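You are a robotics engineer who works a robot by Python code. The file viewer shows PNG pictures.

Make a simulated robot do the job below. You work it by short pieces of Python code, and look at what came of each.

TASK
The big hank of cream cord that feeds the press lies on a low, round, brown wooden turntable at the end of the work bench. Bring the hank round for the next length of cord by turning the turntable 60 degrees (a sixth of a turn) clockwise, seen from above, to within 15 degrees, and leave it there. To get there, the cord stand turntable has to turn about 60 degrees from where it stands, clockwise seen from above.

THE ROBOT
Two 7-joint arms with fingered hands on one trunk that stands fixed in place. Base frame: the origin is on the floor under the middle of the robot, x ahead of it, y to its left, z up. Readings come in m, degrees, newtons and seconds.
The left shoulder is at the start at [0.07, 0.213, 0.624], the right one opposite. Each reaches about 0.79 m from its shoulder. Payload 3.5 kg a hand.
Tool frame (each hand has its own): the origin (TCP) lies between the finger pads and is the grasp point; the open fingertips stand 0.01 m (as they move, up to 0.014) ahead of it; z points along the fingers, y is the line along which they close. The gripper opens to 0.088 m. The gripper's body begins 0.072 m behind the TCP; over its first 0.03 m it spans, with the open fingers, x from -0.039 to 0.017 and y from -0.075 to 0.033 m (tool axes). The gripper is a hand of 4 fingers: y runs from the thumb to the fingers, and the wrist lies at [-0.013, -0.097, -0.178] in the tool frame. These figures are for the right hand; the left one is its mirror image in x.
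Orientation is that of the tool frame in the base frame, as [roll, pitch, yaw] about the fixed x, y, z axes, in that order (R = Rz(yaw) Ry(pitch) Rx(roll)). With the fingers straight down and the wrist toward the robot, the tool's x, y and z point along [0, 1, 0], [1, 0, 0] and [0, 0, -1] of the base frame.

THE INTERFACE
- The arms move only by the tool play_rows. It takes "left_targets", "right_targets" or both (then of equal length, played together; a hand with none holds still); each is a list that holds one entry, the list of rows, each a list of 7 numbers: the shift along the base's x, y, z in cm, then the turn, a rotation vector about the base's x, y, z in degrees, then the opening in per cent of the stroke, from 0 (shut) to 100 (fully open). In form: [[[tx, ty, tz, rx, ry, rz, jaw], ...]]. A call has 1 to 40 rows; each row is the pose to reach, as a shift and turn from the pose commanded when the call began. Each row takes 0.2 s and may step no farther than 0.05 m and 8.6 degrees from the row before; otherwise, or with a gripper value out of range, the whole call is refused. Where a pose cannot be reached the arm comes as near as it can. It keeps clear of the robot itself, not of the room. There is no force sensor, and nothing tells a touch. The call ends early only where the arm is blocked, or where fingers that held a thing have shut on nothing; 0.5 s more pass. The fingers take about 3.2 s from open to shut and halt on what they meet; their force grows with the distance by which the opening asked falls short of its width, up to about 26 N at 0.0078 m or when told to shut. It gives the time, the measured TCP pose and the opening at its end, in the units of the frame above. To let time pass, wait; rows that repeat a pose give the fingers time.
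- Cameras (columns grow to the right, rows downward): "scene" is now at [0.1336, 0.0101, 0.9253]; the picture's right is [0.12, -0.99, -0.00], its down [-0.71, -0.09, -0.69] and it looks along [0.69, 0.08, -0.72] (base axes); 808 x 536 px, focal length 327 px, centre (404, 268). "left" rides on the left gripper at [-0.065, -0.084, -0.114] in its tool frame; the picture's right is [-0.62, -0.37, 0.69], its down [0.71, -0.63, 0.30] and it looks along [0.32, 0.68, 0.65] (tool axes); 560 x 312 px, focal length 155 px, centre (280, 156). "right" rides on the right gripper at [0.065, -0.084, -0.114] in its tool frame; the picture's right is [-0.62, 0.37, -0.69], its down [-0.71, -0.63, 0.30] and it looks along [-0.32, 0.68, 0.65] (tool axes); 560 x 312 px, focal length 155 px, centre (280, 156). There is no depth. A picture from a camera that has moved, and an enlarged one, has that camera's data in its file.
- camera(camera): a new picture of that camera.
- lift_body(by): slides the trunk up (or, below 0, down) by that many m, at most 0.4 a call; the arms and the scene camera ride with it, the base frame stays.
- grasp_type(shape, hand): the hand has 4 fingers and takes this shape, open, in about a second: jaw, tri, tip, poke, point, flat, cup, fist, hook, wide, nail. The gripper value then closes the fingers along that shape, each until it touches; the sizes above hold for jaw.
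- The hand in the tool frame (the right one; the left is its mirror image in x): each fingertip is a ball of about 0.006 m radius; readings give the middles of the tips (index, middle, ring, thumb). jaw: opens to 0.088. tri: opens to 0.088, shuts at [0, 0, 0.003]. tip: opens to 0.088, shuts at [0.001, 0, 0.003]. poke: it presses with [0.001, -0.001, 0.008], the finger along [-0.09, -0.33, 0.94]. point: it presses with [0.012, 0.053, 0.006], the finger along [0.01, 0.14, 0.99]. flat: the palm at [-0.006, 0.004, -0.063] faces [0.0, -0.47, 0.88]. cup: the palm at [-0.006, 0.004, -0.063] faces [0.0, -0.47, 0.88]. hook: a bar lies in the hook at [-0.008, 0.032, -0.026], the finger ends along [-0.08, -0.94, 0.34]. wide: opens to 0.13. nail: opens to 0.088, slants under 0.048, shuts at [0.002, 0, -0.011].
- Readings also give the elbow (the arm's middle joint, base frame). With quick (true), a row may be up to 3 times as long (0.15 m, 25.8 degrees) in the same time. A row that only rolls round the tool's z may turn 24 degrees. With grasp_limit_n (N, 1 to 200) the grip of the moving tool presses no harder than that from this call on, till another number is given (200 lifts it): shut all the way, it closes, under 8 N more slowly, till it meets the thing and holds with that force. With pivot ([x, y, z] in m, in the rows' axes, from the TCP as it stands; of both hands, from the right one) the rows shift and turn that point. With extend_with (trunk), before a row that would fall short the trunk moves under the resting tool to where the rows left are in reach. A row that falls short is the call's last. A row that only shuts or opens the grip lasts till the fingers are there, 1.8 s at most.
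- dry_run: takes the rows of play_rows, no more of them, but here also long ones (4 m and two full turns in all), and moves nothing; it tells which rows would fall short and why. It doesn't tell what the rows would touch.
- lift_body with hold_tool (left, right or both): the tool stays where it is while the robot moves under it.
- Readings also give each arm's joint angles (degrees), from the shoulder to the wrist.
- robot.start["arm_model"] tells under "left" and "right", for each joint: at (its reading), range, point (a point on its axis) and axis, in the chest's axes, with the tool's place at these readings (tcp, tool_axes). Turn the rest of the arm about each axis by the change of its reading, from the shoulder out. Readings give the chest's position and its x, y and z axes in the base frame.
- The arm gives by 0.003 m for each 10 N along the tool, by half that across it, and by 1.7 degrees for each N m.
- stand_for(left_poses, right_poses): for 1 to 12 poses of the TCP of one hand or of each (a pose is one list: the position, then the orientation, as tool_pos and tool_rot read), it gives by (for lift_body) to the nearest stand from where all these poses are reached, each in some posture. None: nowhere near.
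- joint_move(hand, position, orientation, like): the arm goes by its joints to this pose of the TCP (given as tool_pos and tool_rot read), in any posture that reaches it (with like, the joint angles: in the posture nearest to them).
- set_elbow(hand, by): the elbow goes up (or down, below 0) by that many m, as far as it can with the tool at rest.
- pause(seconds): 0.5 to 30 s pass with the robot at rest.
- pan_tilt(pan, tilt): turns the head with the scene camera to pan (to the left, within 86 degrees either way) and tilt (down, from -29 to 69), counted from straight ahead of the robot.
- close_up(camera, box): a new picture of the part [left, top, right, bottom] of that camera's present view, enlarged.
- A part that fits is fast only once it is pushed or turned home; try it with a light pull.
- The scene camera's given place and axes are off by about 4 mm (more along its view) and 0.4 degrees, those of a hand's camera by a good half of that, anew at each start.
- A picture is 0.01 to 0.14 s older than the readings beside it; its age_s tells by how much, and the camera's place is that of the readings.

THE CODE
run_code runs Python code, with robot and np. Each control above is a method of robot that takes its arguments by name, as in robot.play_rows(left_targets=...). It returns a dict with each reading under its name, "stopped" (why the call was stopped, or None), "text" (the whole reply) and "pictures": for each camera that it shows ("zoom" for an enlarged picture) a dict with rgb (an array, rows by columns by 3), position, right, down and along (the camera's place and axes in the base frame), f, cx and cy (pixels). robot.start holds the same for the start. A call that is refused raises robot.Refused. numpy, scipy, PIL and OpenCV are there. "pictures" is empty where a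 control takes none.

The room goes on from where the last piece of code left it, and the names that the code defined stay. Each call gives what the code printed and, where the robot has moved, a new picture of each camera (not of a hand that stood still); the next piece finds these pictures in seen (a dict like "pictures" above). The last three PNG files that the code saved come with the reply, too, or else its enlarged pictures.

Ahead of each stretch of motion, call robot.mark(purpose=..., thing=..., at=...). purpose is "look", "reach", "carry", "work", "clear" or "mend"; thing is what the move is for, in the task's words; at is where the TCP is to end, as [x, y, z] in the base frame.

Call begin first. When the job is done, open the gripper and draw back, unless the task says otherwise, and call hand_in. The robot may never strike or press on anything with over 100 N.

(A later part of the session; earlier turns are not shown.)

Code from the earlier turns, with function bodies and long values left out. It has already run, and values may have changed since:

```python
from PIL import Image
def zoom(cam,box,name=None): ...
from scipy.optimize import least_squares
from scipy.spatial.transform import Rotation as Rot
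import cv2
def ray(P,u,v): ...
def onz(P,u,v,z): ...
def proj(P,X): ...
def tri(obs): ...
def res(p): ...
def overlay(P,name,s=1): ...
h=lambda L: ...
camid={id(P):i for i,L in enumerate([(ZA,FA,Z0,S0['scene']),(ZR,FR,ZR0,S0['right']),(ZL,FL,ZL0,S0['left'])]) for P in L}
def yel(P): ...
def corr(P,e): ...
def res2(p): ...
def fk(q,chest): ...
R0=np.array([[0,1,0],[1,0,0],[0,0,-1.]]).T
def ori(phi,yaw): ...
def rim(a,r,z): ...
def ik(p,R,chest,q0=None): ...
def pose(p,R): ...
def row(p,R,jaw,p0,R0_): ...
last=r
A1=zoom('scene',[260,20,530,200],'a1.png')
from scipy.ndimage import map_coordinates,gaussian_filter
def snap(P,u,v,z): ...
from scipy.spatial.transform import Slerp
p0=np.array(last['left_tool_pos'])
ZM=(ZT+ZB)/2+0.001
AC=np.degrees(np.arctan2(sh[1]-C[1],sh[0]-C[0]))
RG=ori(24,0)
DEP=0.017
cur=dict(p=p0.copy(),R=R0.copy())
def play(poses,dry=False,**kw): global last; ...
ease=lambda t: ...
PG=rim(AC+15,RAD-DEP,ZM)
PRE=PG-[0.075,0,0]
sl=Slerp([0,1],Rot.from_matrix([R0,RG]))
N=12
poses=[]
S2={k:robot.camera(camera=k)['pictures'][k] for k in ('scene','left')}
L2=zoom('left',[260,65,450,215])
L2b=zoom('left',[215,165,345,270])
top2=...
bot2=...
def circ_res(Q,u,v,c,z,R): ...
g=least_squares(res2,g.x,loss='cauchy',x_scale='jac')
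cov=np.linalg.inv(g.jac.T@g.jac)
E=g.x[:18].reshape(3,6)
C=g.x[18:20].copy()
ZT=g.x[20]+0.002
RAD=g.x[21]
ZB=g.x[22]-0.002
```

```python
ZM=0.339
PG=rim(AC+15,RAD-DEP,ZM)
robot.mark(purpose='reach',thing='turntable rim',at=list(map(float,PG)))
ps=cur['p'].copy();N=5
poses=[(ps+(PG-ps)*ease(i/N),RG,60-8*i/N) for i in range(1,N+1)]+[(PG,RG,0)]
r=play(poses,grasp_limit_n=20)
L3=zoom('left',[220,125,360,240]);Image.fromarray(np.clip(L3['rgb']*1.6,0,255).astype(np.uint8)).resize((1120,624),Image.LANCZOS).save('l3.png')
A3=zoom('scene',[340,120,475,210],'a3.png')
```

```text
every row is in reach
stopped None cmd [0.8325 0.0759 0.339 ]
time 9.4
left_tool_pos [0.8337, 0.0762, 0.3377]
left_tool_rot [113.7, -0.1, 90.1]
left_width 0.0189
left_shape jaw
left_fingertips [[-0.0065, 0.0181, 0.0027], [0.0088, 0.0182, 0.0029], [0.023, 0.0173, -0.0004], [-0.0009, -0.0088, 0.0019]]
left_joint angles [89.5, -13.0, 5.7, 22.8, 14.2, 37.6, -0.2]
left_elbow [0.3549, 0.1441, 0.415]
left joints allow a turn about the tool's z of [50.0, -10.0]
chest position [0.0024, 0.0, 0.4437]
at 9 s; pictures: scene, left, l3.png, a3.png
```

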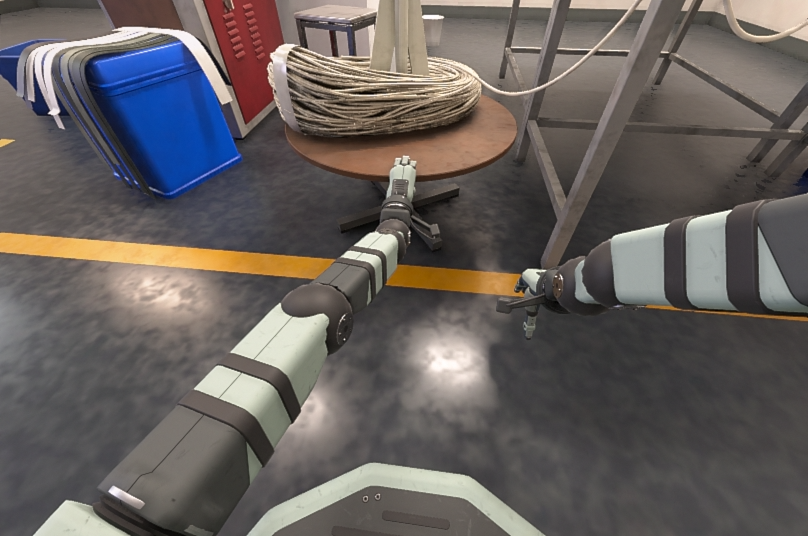

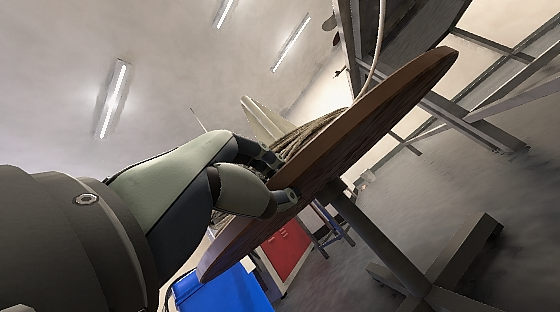

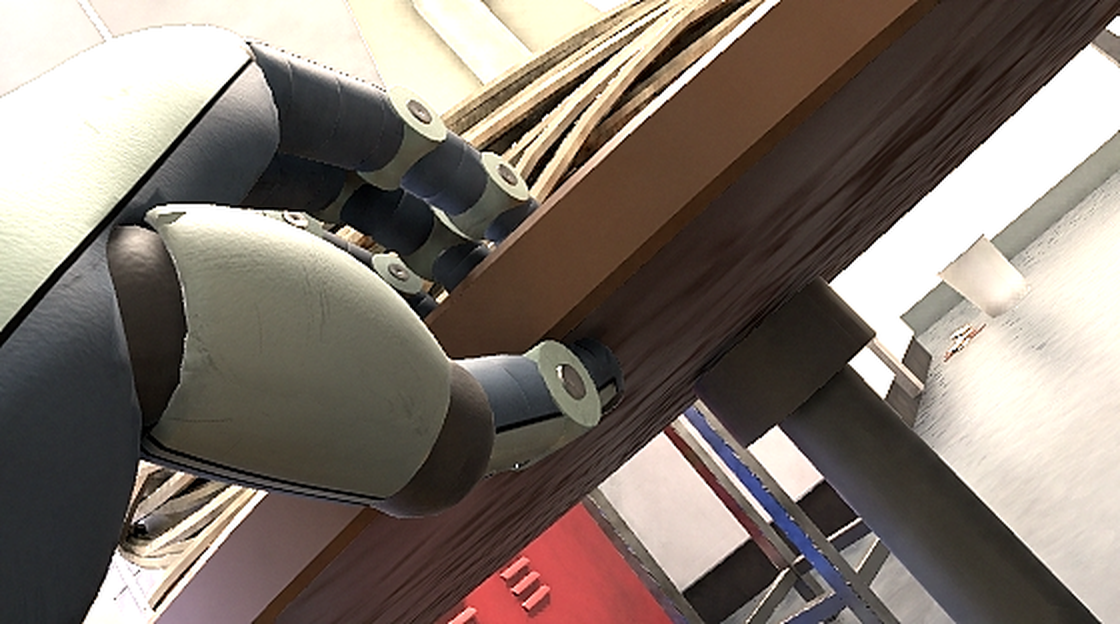

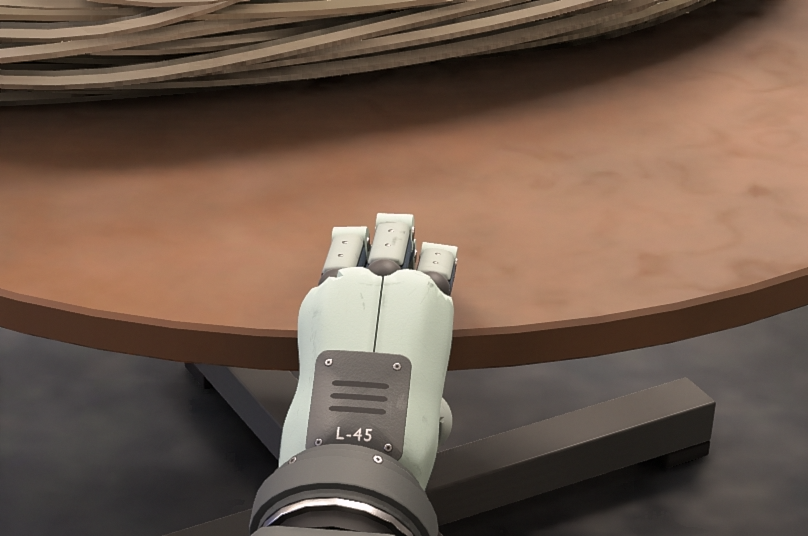

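```python
PE=rim(AC-15,RAD-DEP,ZM)
robot.mark(purpose='work',thing='turntable',at=list(map(float,PE)))
N=12
poses=[(rim(AC+15-30*ease(i/N),RAD-DEP,ZM),RG,0) for i in range(1,N+1)]
r=play(poses)
A4=zoom('scene',[260,20,530,200],'a4.png')
L4=zoom('left',[220,125,360,240]);Image.fromarray(np.clip(L4['rgb']*1.6,0,255).astype(np.uint8)).resize((1120,624),Image.LANCZOS).save('l4.png')
ANG=np.arange(100,320,0.2);RR=np.arange(0.20,0.338,0.001)
def polar(P):
    Q=corr(P,E[0]);a,rr=np.meshgrid(np.radians(ANG),RR)
    uv=proj(Q,np.c_[(C[0]+rr*np.cos(a)).ravel(),(C[1]+rr*np.sin(a)).ravel(),np.full(a.size,ZT)]).astype(np.float32)-0.5
    return cv2.remap(P['rgb'],uv[:,0].reshape(a.shape),uv[:,1].reshape(a.shape),cv2.INTER_LINEAR)
def feat(P):
    im=polar(P).astype(float);m=(im[...,0]>1.25*im[...,1])&(im[...,0]>95)
    m=cv2.erode(m.astype(np.uint8),np.ones((7,7),np.uint8)).astype(float);l=np.log(im.sum(2)+1)
    gf=lambda s:gaussian_filter(l*m,s)/(gaussian_filter(m,s)+1e-6)
    return (gf(1.5)-gf(7))*m,m
def turn(Pa,Pb):
    a,ma=feat(Pa);b,mb=feat(Pb);out=[]
    for k in range(-50,450):
        a2=np.roll(a,-k,1);m=np.roll(ma,-k,1)*mb
        out.append(((a2*b*m).sum()/np.sqrt((a2**2*m).sum()*(b**2*m).sum()+1e-12),k*0.2))
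    Image.fromarray(np.clip(128+np.vstack([a,b])*3000,0,255).astype(np.uint8)).save('pol.png')
    return sorted(out)[::-1][:3]
print(turn(A1,A4))
```

```text
every row is in reach
stopped None cmd [0.8442 0.2447 0.339 ]
time 12.1
left_tool_pos [0.8448, 0.2452, 0.3375]
left_tool_rot [113.4, -0.1, 89.6]
left_width 0.0185
left_shape jaw
left_fingertips [[-0.0065, 0.0181, 0.0027], [0.0088, 0.0182, 0.0029], [0.023, 0.0173, -0.0004], [-0.0011, -0.0093, 0.0017]]
left_joint angles [91.0, 2.9, -8.2, 26.1, -1.8, 39.2, 7.5]
left_elbow [0.3649, 0.2316, 0.4221]
left joints allow a turn about the tool's z of [10.0, -40.0]
chest position [0.0022, 0.0003, 0.4438]
[(np.float64(0.3742134136155479), 30.0), (np.float64(0.3657191043332822), 29.8), (np.float64(0.3606260845871874), 30.200000000000003)]
at 12 s; pictures: scene, left, a4.png, l4.png, pol.png
```

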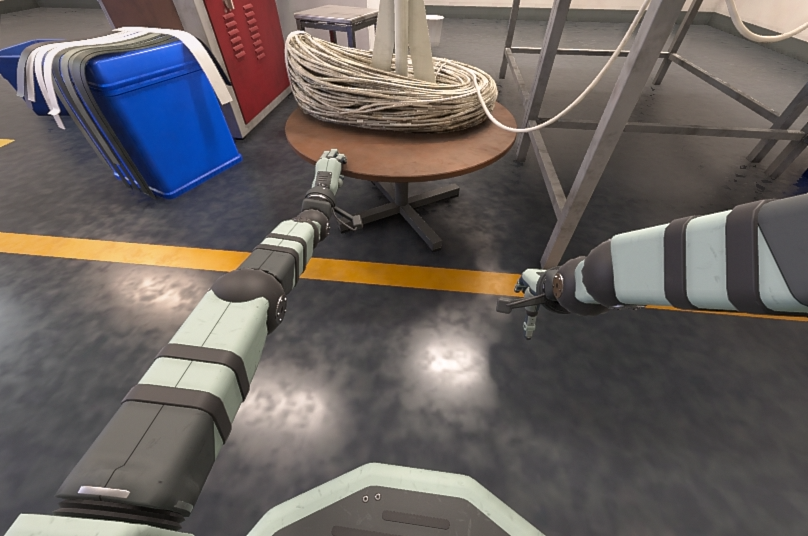

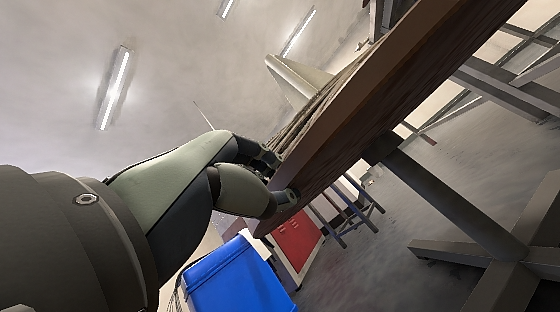

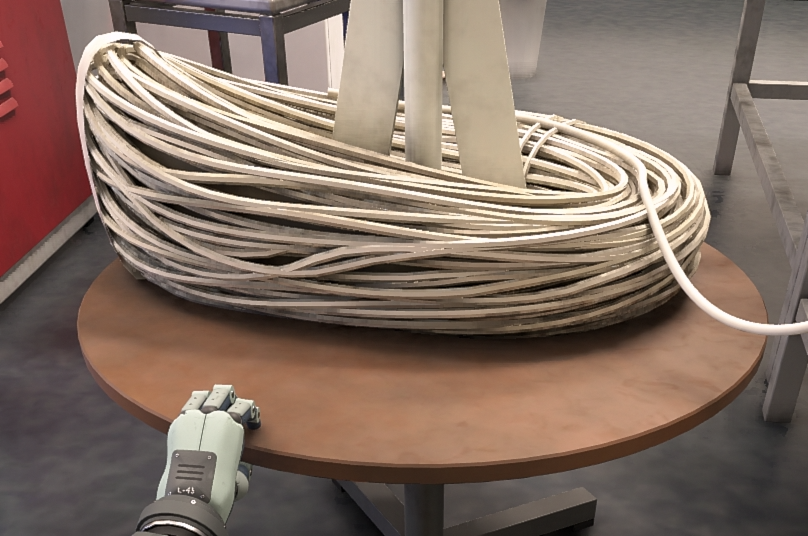

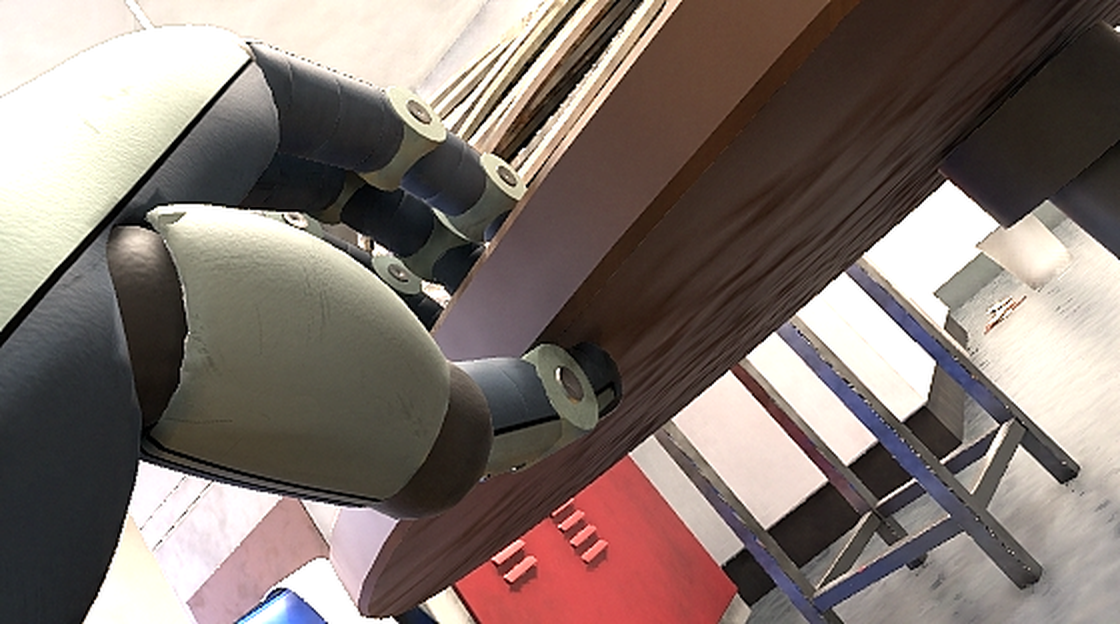

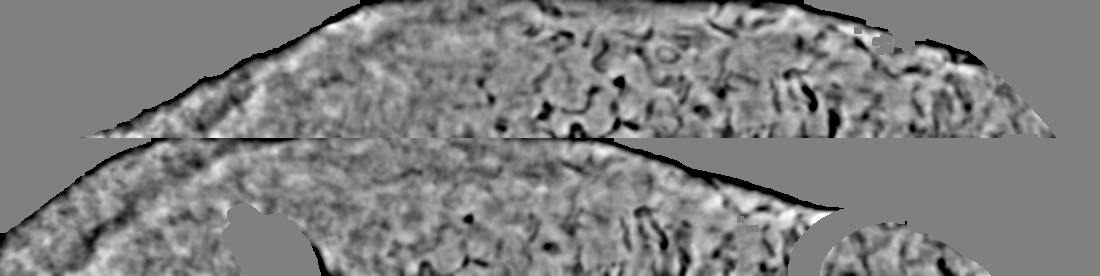

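```python
ZM2=0.342
PG=rim(AC+15,RAD-DEP,ZM2)
robot.mark(purpose='reach',thing='turntable rim',at=list(map(float,PG)))
N=7
poses=[(cur['p'].copy(),RG,55)]+[(rim(AC-15+30*ease(i/N),RAD-DEP,ZM+(ZM2-ZM)*min(1,i/3)),RG,55) for i in range(1,N+1)]+[(PG,RG,0)]
r=play(poses)
A5=zoom('scene',[260,20,530,200],'a5.png')
L5=zoom('left',[220,125,360,240]);Image.fromarray(np.clip(L5['rgb']*1.6,0,255).astype(np.uint8)).resize((1120,624),Image.LANCZOS).save('l5.png')
print(turn(A4,A5),turn(A1,A5))
```

```text
every row is in reach
stopped None cmd [0.8325 0.0759 0.342 ]
time 17.2
left_tool_pos [0.8352, 0.0743, 0.3398]
left_tool_rot [113.9, 0.0, 89.9]
left_width 0.0203
left_shape jaw
left_fingertips [[-0.0051, 0.0155, 0.0034], [0.0087, 0.0153, 0.0026], [0.0227, 0.0146, 0.0002], [-0.0004, -0.0117, 0.0024]]
left_joint angles [89.0, -13.1, 6.2, 20.9, 13.7, 36.2, -1.3]
left_elbow [0.3527, 0.1413, 0.4088]
left joints allow a turn about the tool's z of [50.0, -10.0]
chest position [0.0024, 0.0, 0.4437]
[(np.float64(0.9519102690147822), 0.4), (np.float64(0.9444721924555503), 0.2), (np.float64(0.9353144515776035), 0.6000000000000001)] [(np.float64(0.36067761526673686), 30.400000000000002), (np.float64(0.35644046706195687), 30.200000000000003), (np.float64(0.3439601714113483), 30.6)]
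at 17 s; pictures: scene, left, a5.png, l5.png, pol.png
```

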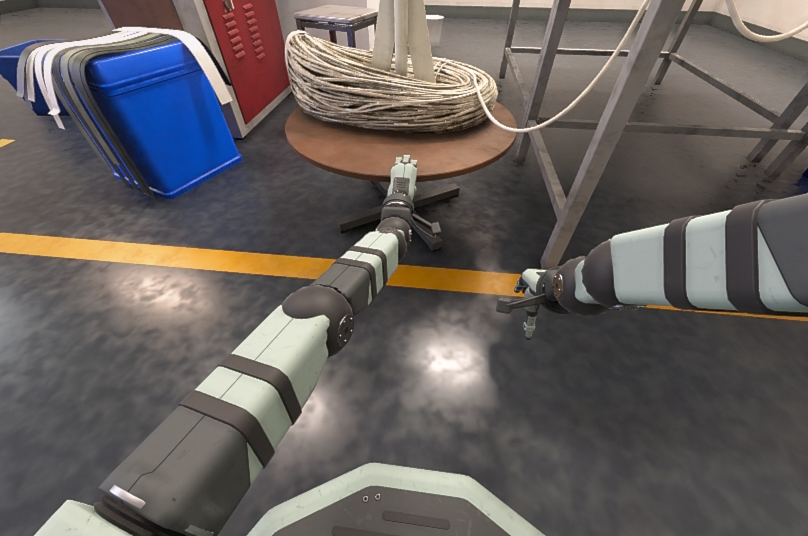

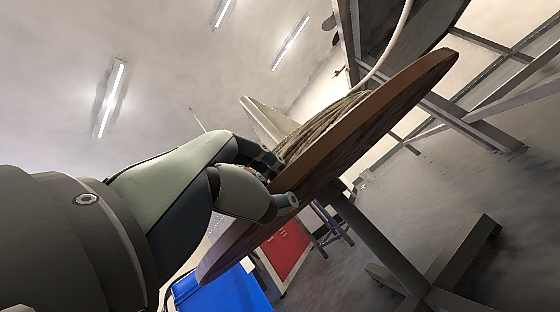

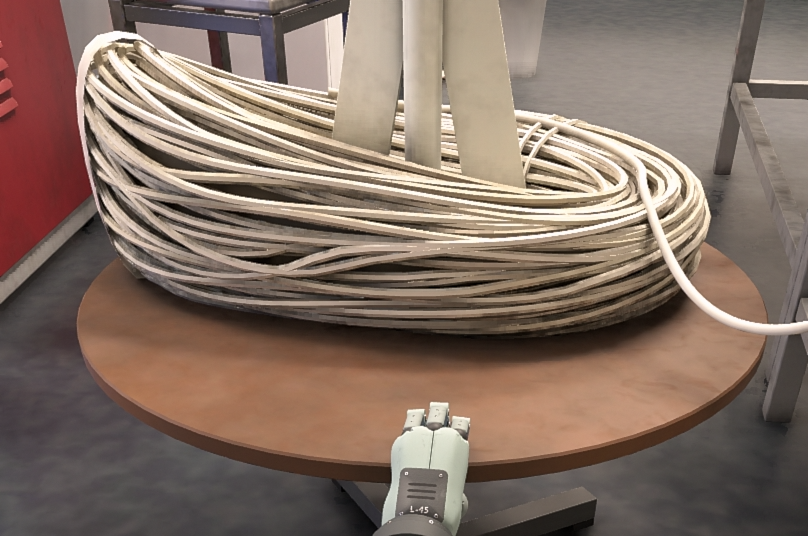

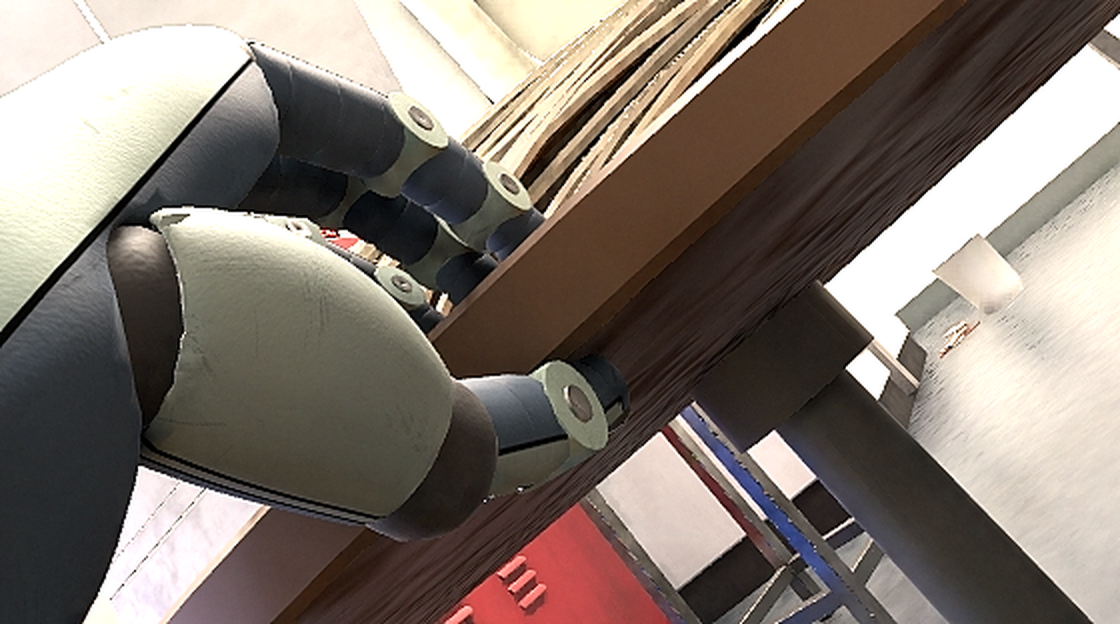

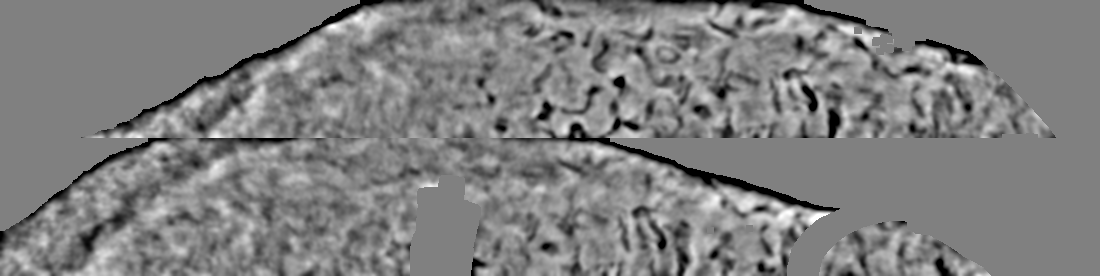

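```python
PE=rim(AC+15-29.5,RAD-DEP,ZM2)
robot.mark(purpose='work',thing='turntable',at=list(map(float,PE)))
N=12
poses=[(rim(AC+15-29.5*ease(i/N),RAD-DEP,ZM2),RG,0) for i in range(1,N+1)]
r=play(poses)
A6=zoom('scene',[260,20,530,200],'a6.png')
print(turn(A5,A6),turn(A1,A6))
```

```text
every row is in reach
stopped None cmd [0.8433 0.242  0.342 ]
time 20.0
left_tool_pos [0.8439, 0.2406, 0.3406]
left_tool_rot [113.4, -0.1, 89.6]
left_width 0.0168
left_shape jaw
left_fingertips [[-0.0059, 0.0152, 0.0028], [0.0087, 0.0153, 0.0026], [0.0233, 0.0145, -0.0001], [-0.0003, -0.0131, 0.0028]]
left_joint angles [92.3, 2.6, -7.7, 28.1, -1.8, 39.9, 6.9]
left_elbow [0.3639, 0.2304, 0.4276]
left joints allow a turn about the tool's z of [20.0, -40.0]
chest position [0.0024, 0.0003, 0.4437]
[(np.float64(0.5214455638289781), 29.6), (np.float64(0.5131847849401118), 29.400000000000002), (np.float64(0.5114326593663132), 29.8)] [(np.float64(0.2806347298740947), 73.60000000000001), (np.float64(0.2803862248794313), 73.4), (np.float64(0.27925322442275), 73.2)]
at 20 s; pictures: scene, left, a6.png, pol.png
```

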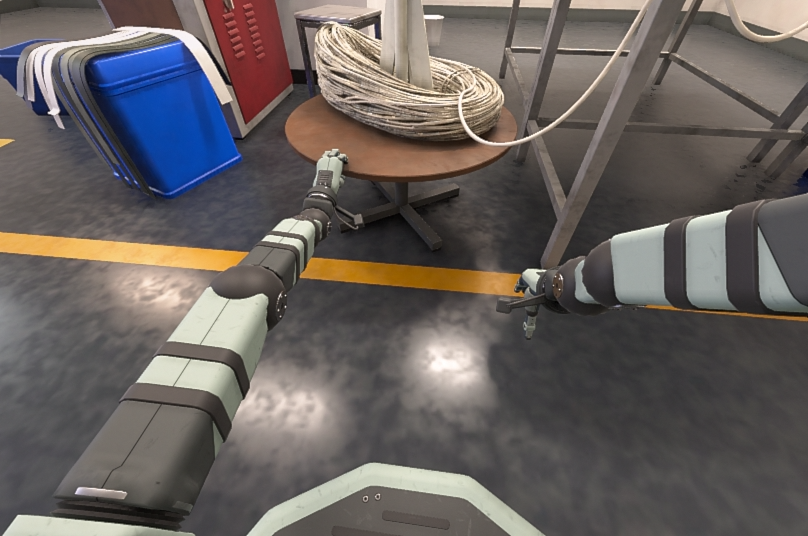

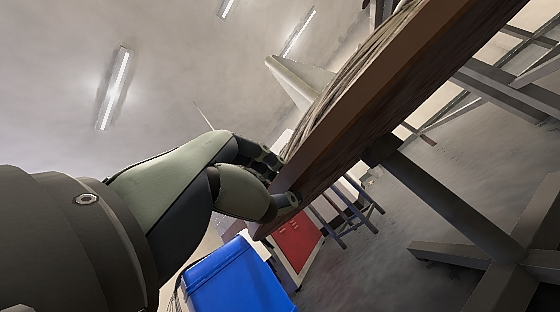

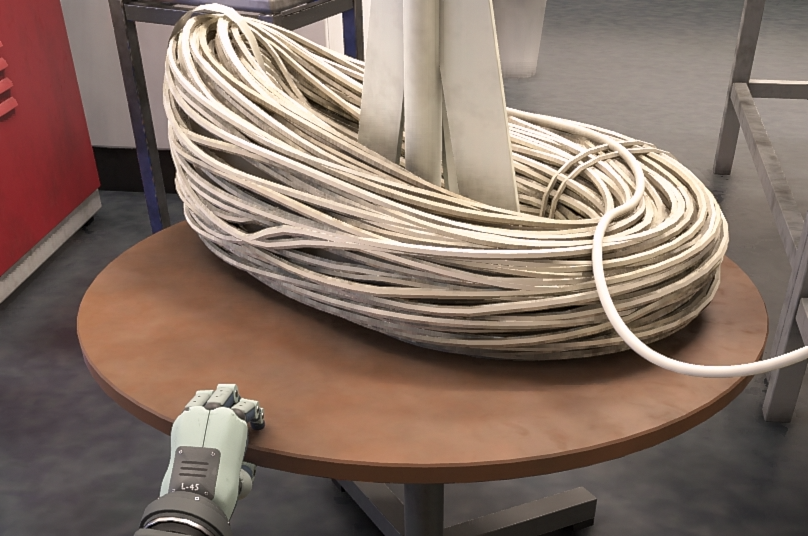

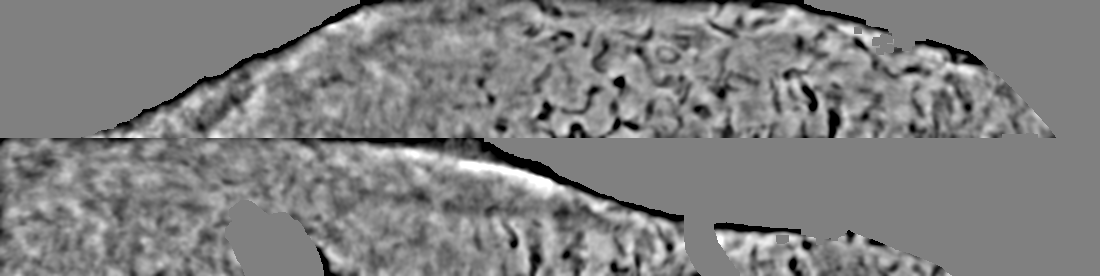

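```python
ps=cur['p'].copy();PB=ps+[-0.15,0,0]
robot.mark(purpose='clear',thing='turntable',at=list(map(float,PB)))
N=6
poses=[(ps,RG,55)]+[(ps+(PB-ps)*ease(i/N),RG,55+45*i/N) for i in range(1,N+1)]
r=play(poses)
A7=zoom('scene',[260,20,530,200],'a7.png')
def feat(P):
    im=polar(P).astype(float);m=(im[...,0]>1.25*im[...,1])&(im[...,0]>95)
    m=cv2.erode(m.astype(np.uint8),np.ones((41,31),np.uint8)).astype(float);m[:40]=0;l=np.log(im.sum(2)+1)
    gf=lambda s:gaussian_filter(l*m,s)/(gaussian_filter(m,s)+1e-6)
    return (gf(1.5)-gf(7))*m,m
print('since release',turn(A6,A7));print('total',turn(A1,A7))
```

```text
every row is in reach
stopped None cmd [0.6933 0.242  0.342 ]
time 23.2
left_tool_pos [0.6947, 0.2421, 0.3398]
left_tool_rot [114.0, 0.2, 89.9]
left_width 0.0875
left_shape jaw
left_fingertips [[-0.0047, 0.0476, 0.0032], [0.0106, 0.0496, 0.0029], [0.0221, 0.0498, -0.0002], [0.0003, -0.0496, 0.002]]
left_joint angles [121.3, -2.8, -10.6, 95.4, -2.8, 77.1, 8.3]
left_elbow [0.3346, 0.2042, 0.5712]
left joints allow a turn about the tool's z of [30.0, -160.0]
chest position [0.0022, 0.0003, 0.4438]
since release [(np.float64(0.9504388245075023), 0.4), (np.float64(0.9345936303640012), 0.2), (np.float64(0.921978350955097), 0.6000000000000001)]
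total [(np.float64(0.3954070321794007), 60.400000000000006), (np.float64(0.3945338721185969), 60.2), (np.float64(0.36990105599955997), 60.6)]
at 23 s; pictures: scene, left, a7.png, pol.png
```

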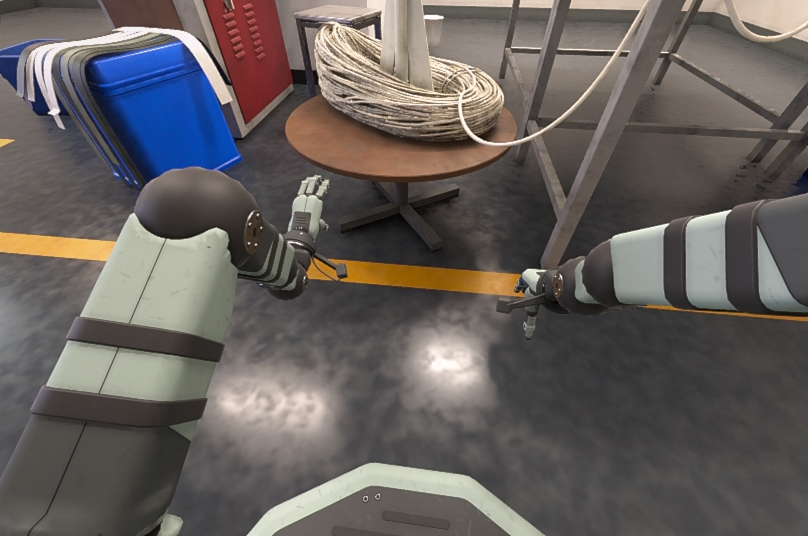

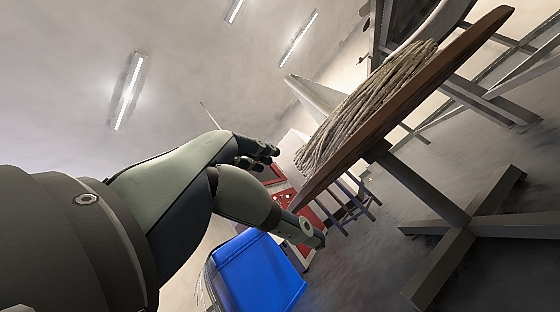

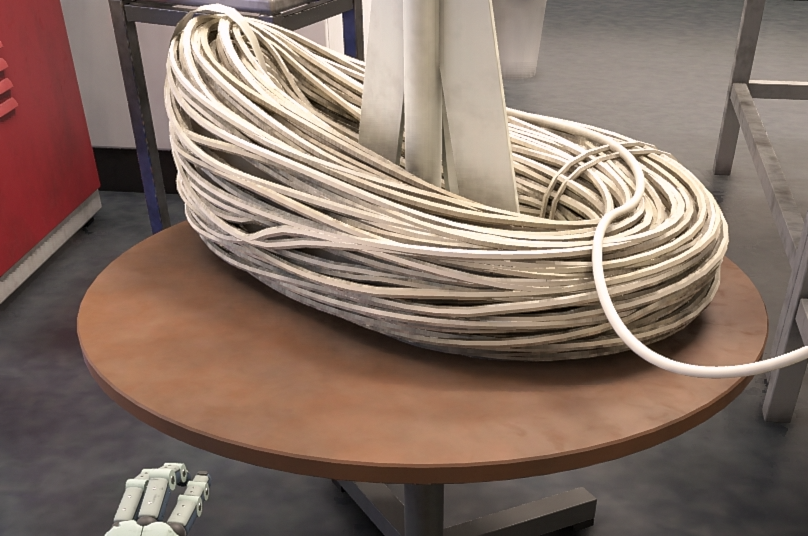

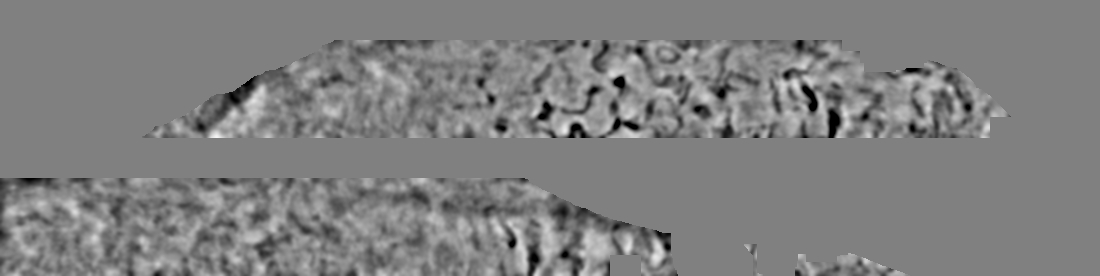

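Request:
hand_in()

```text
Handed in.
```

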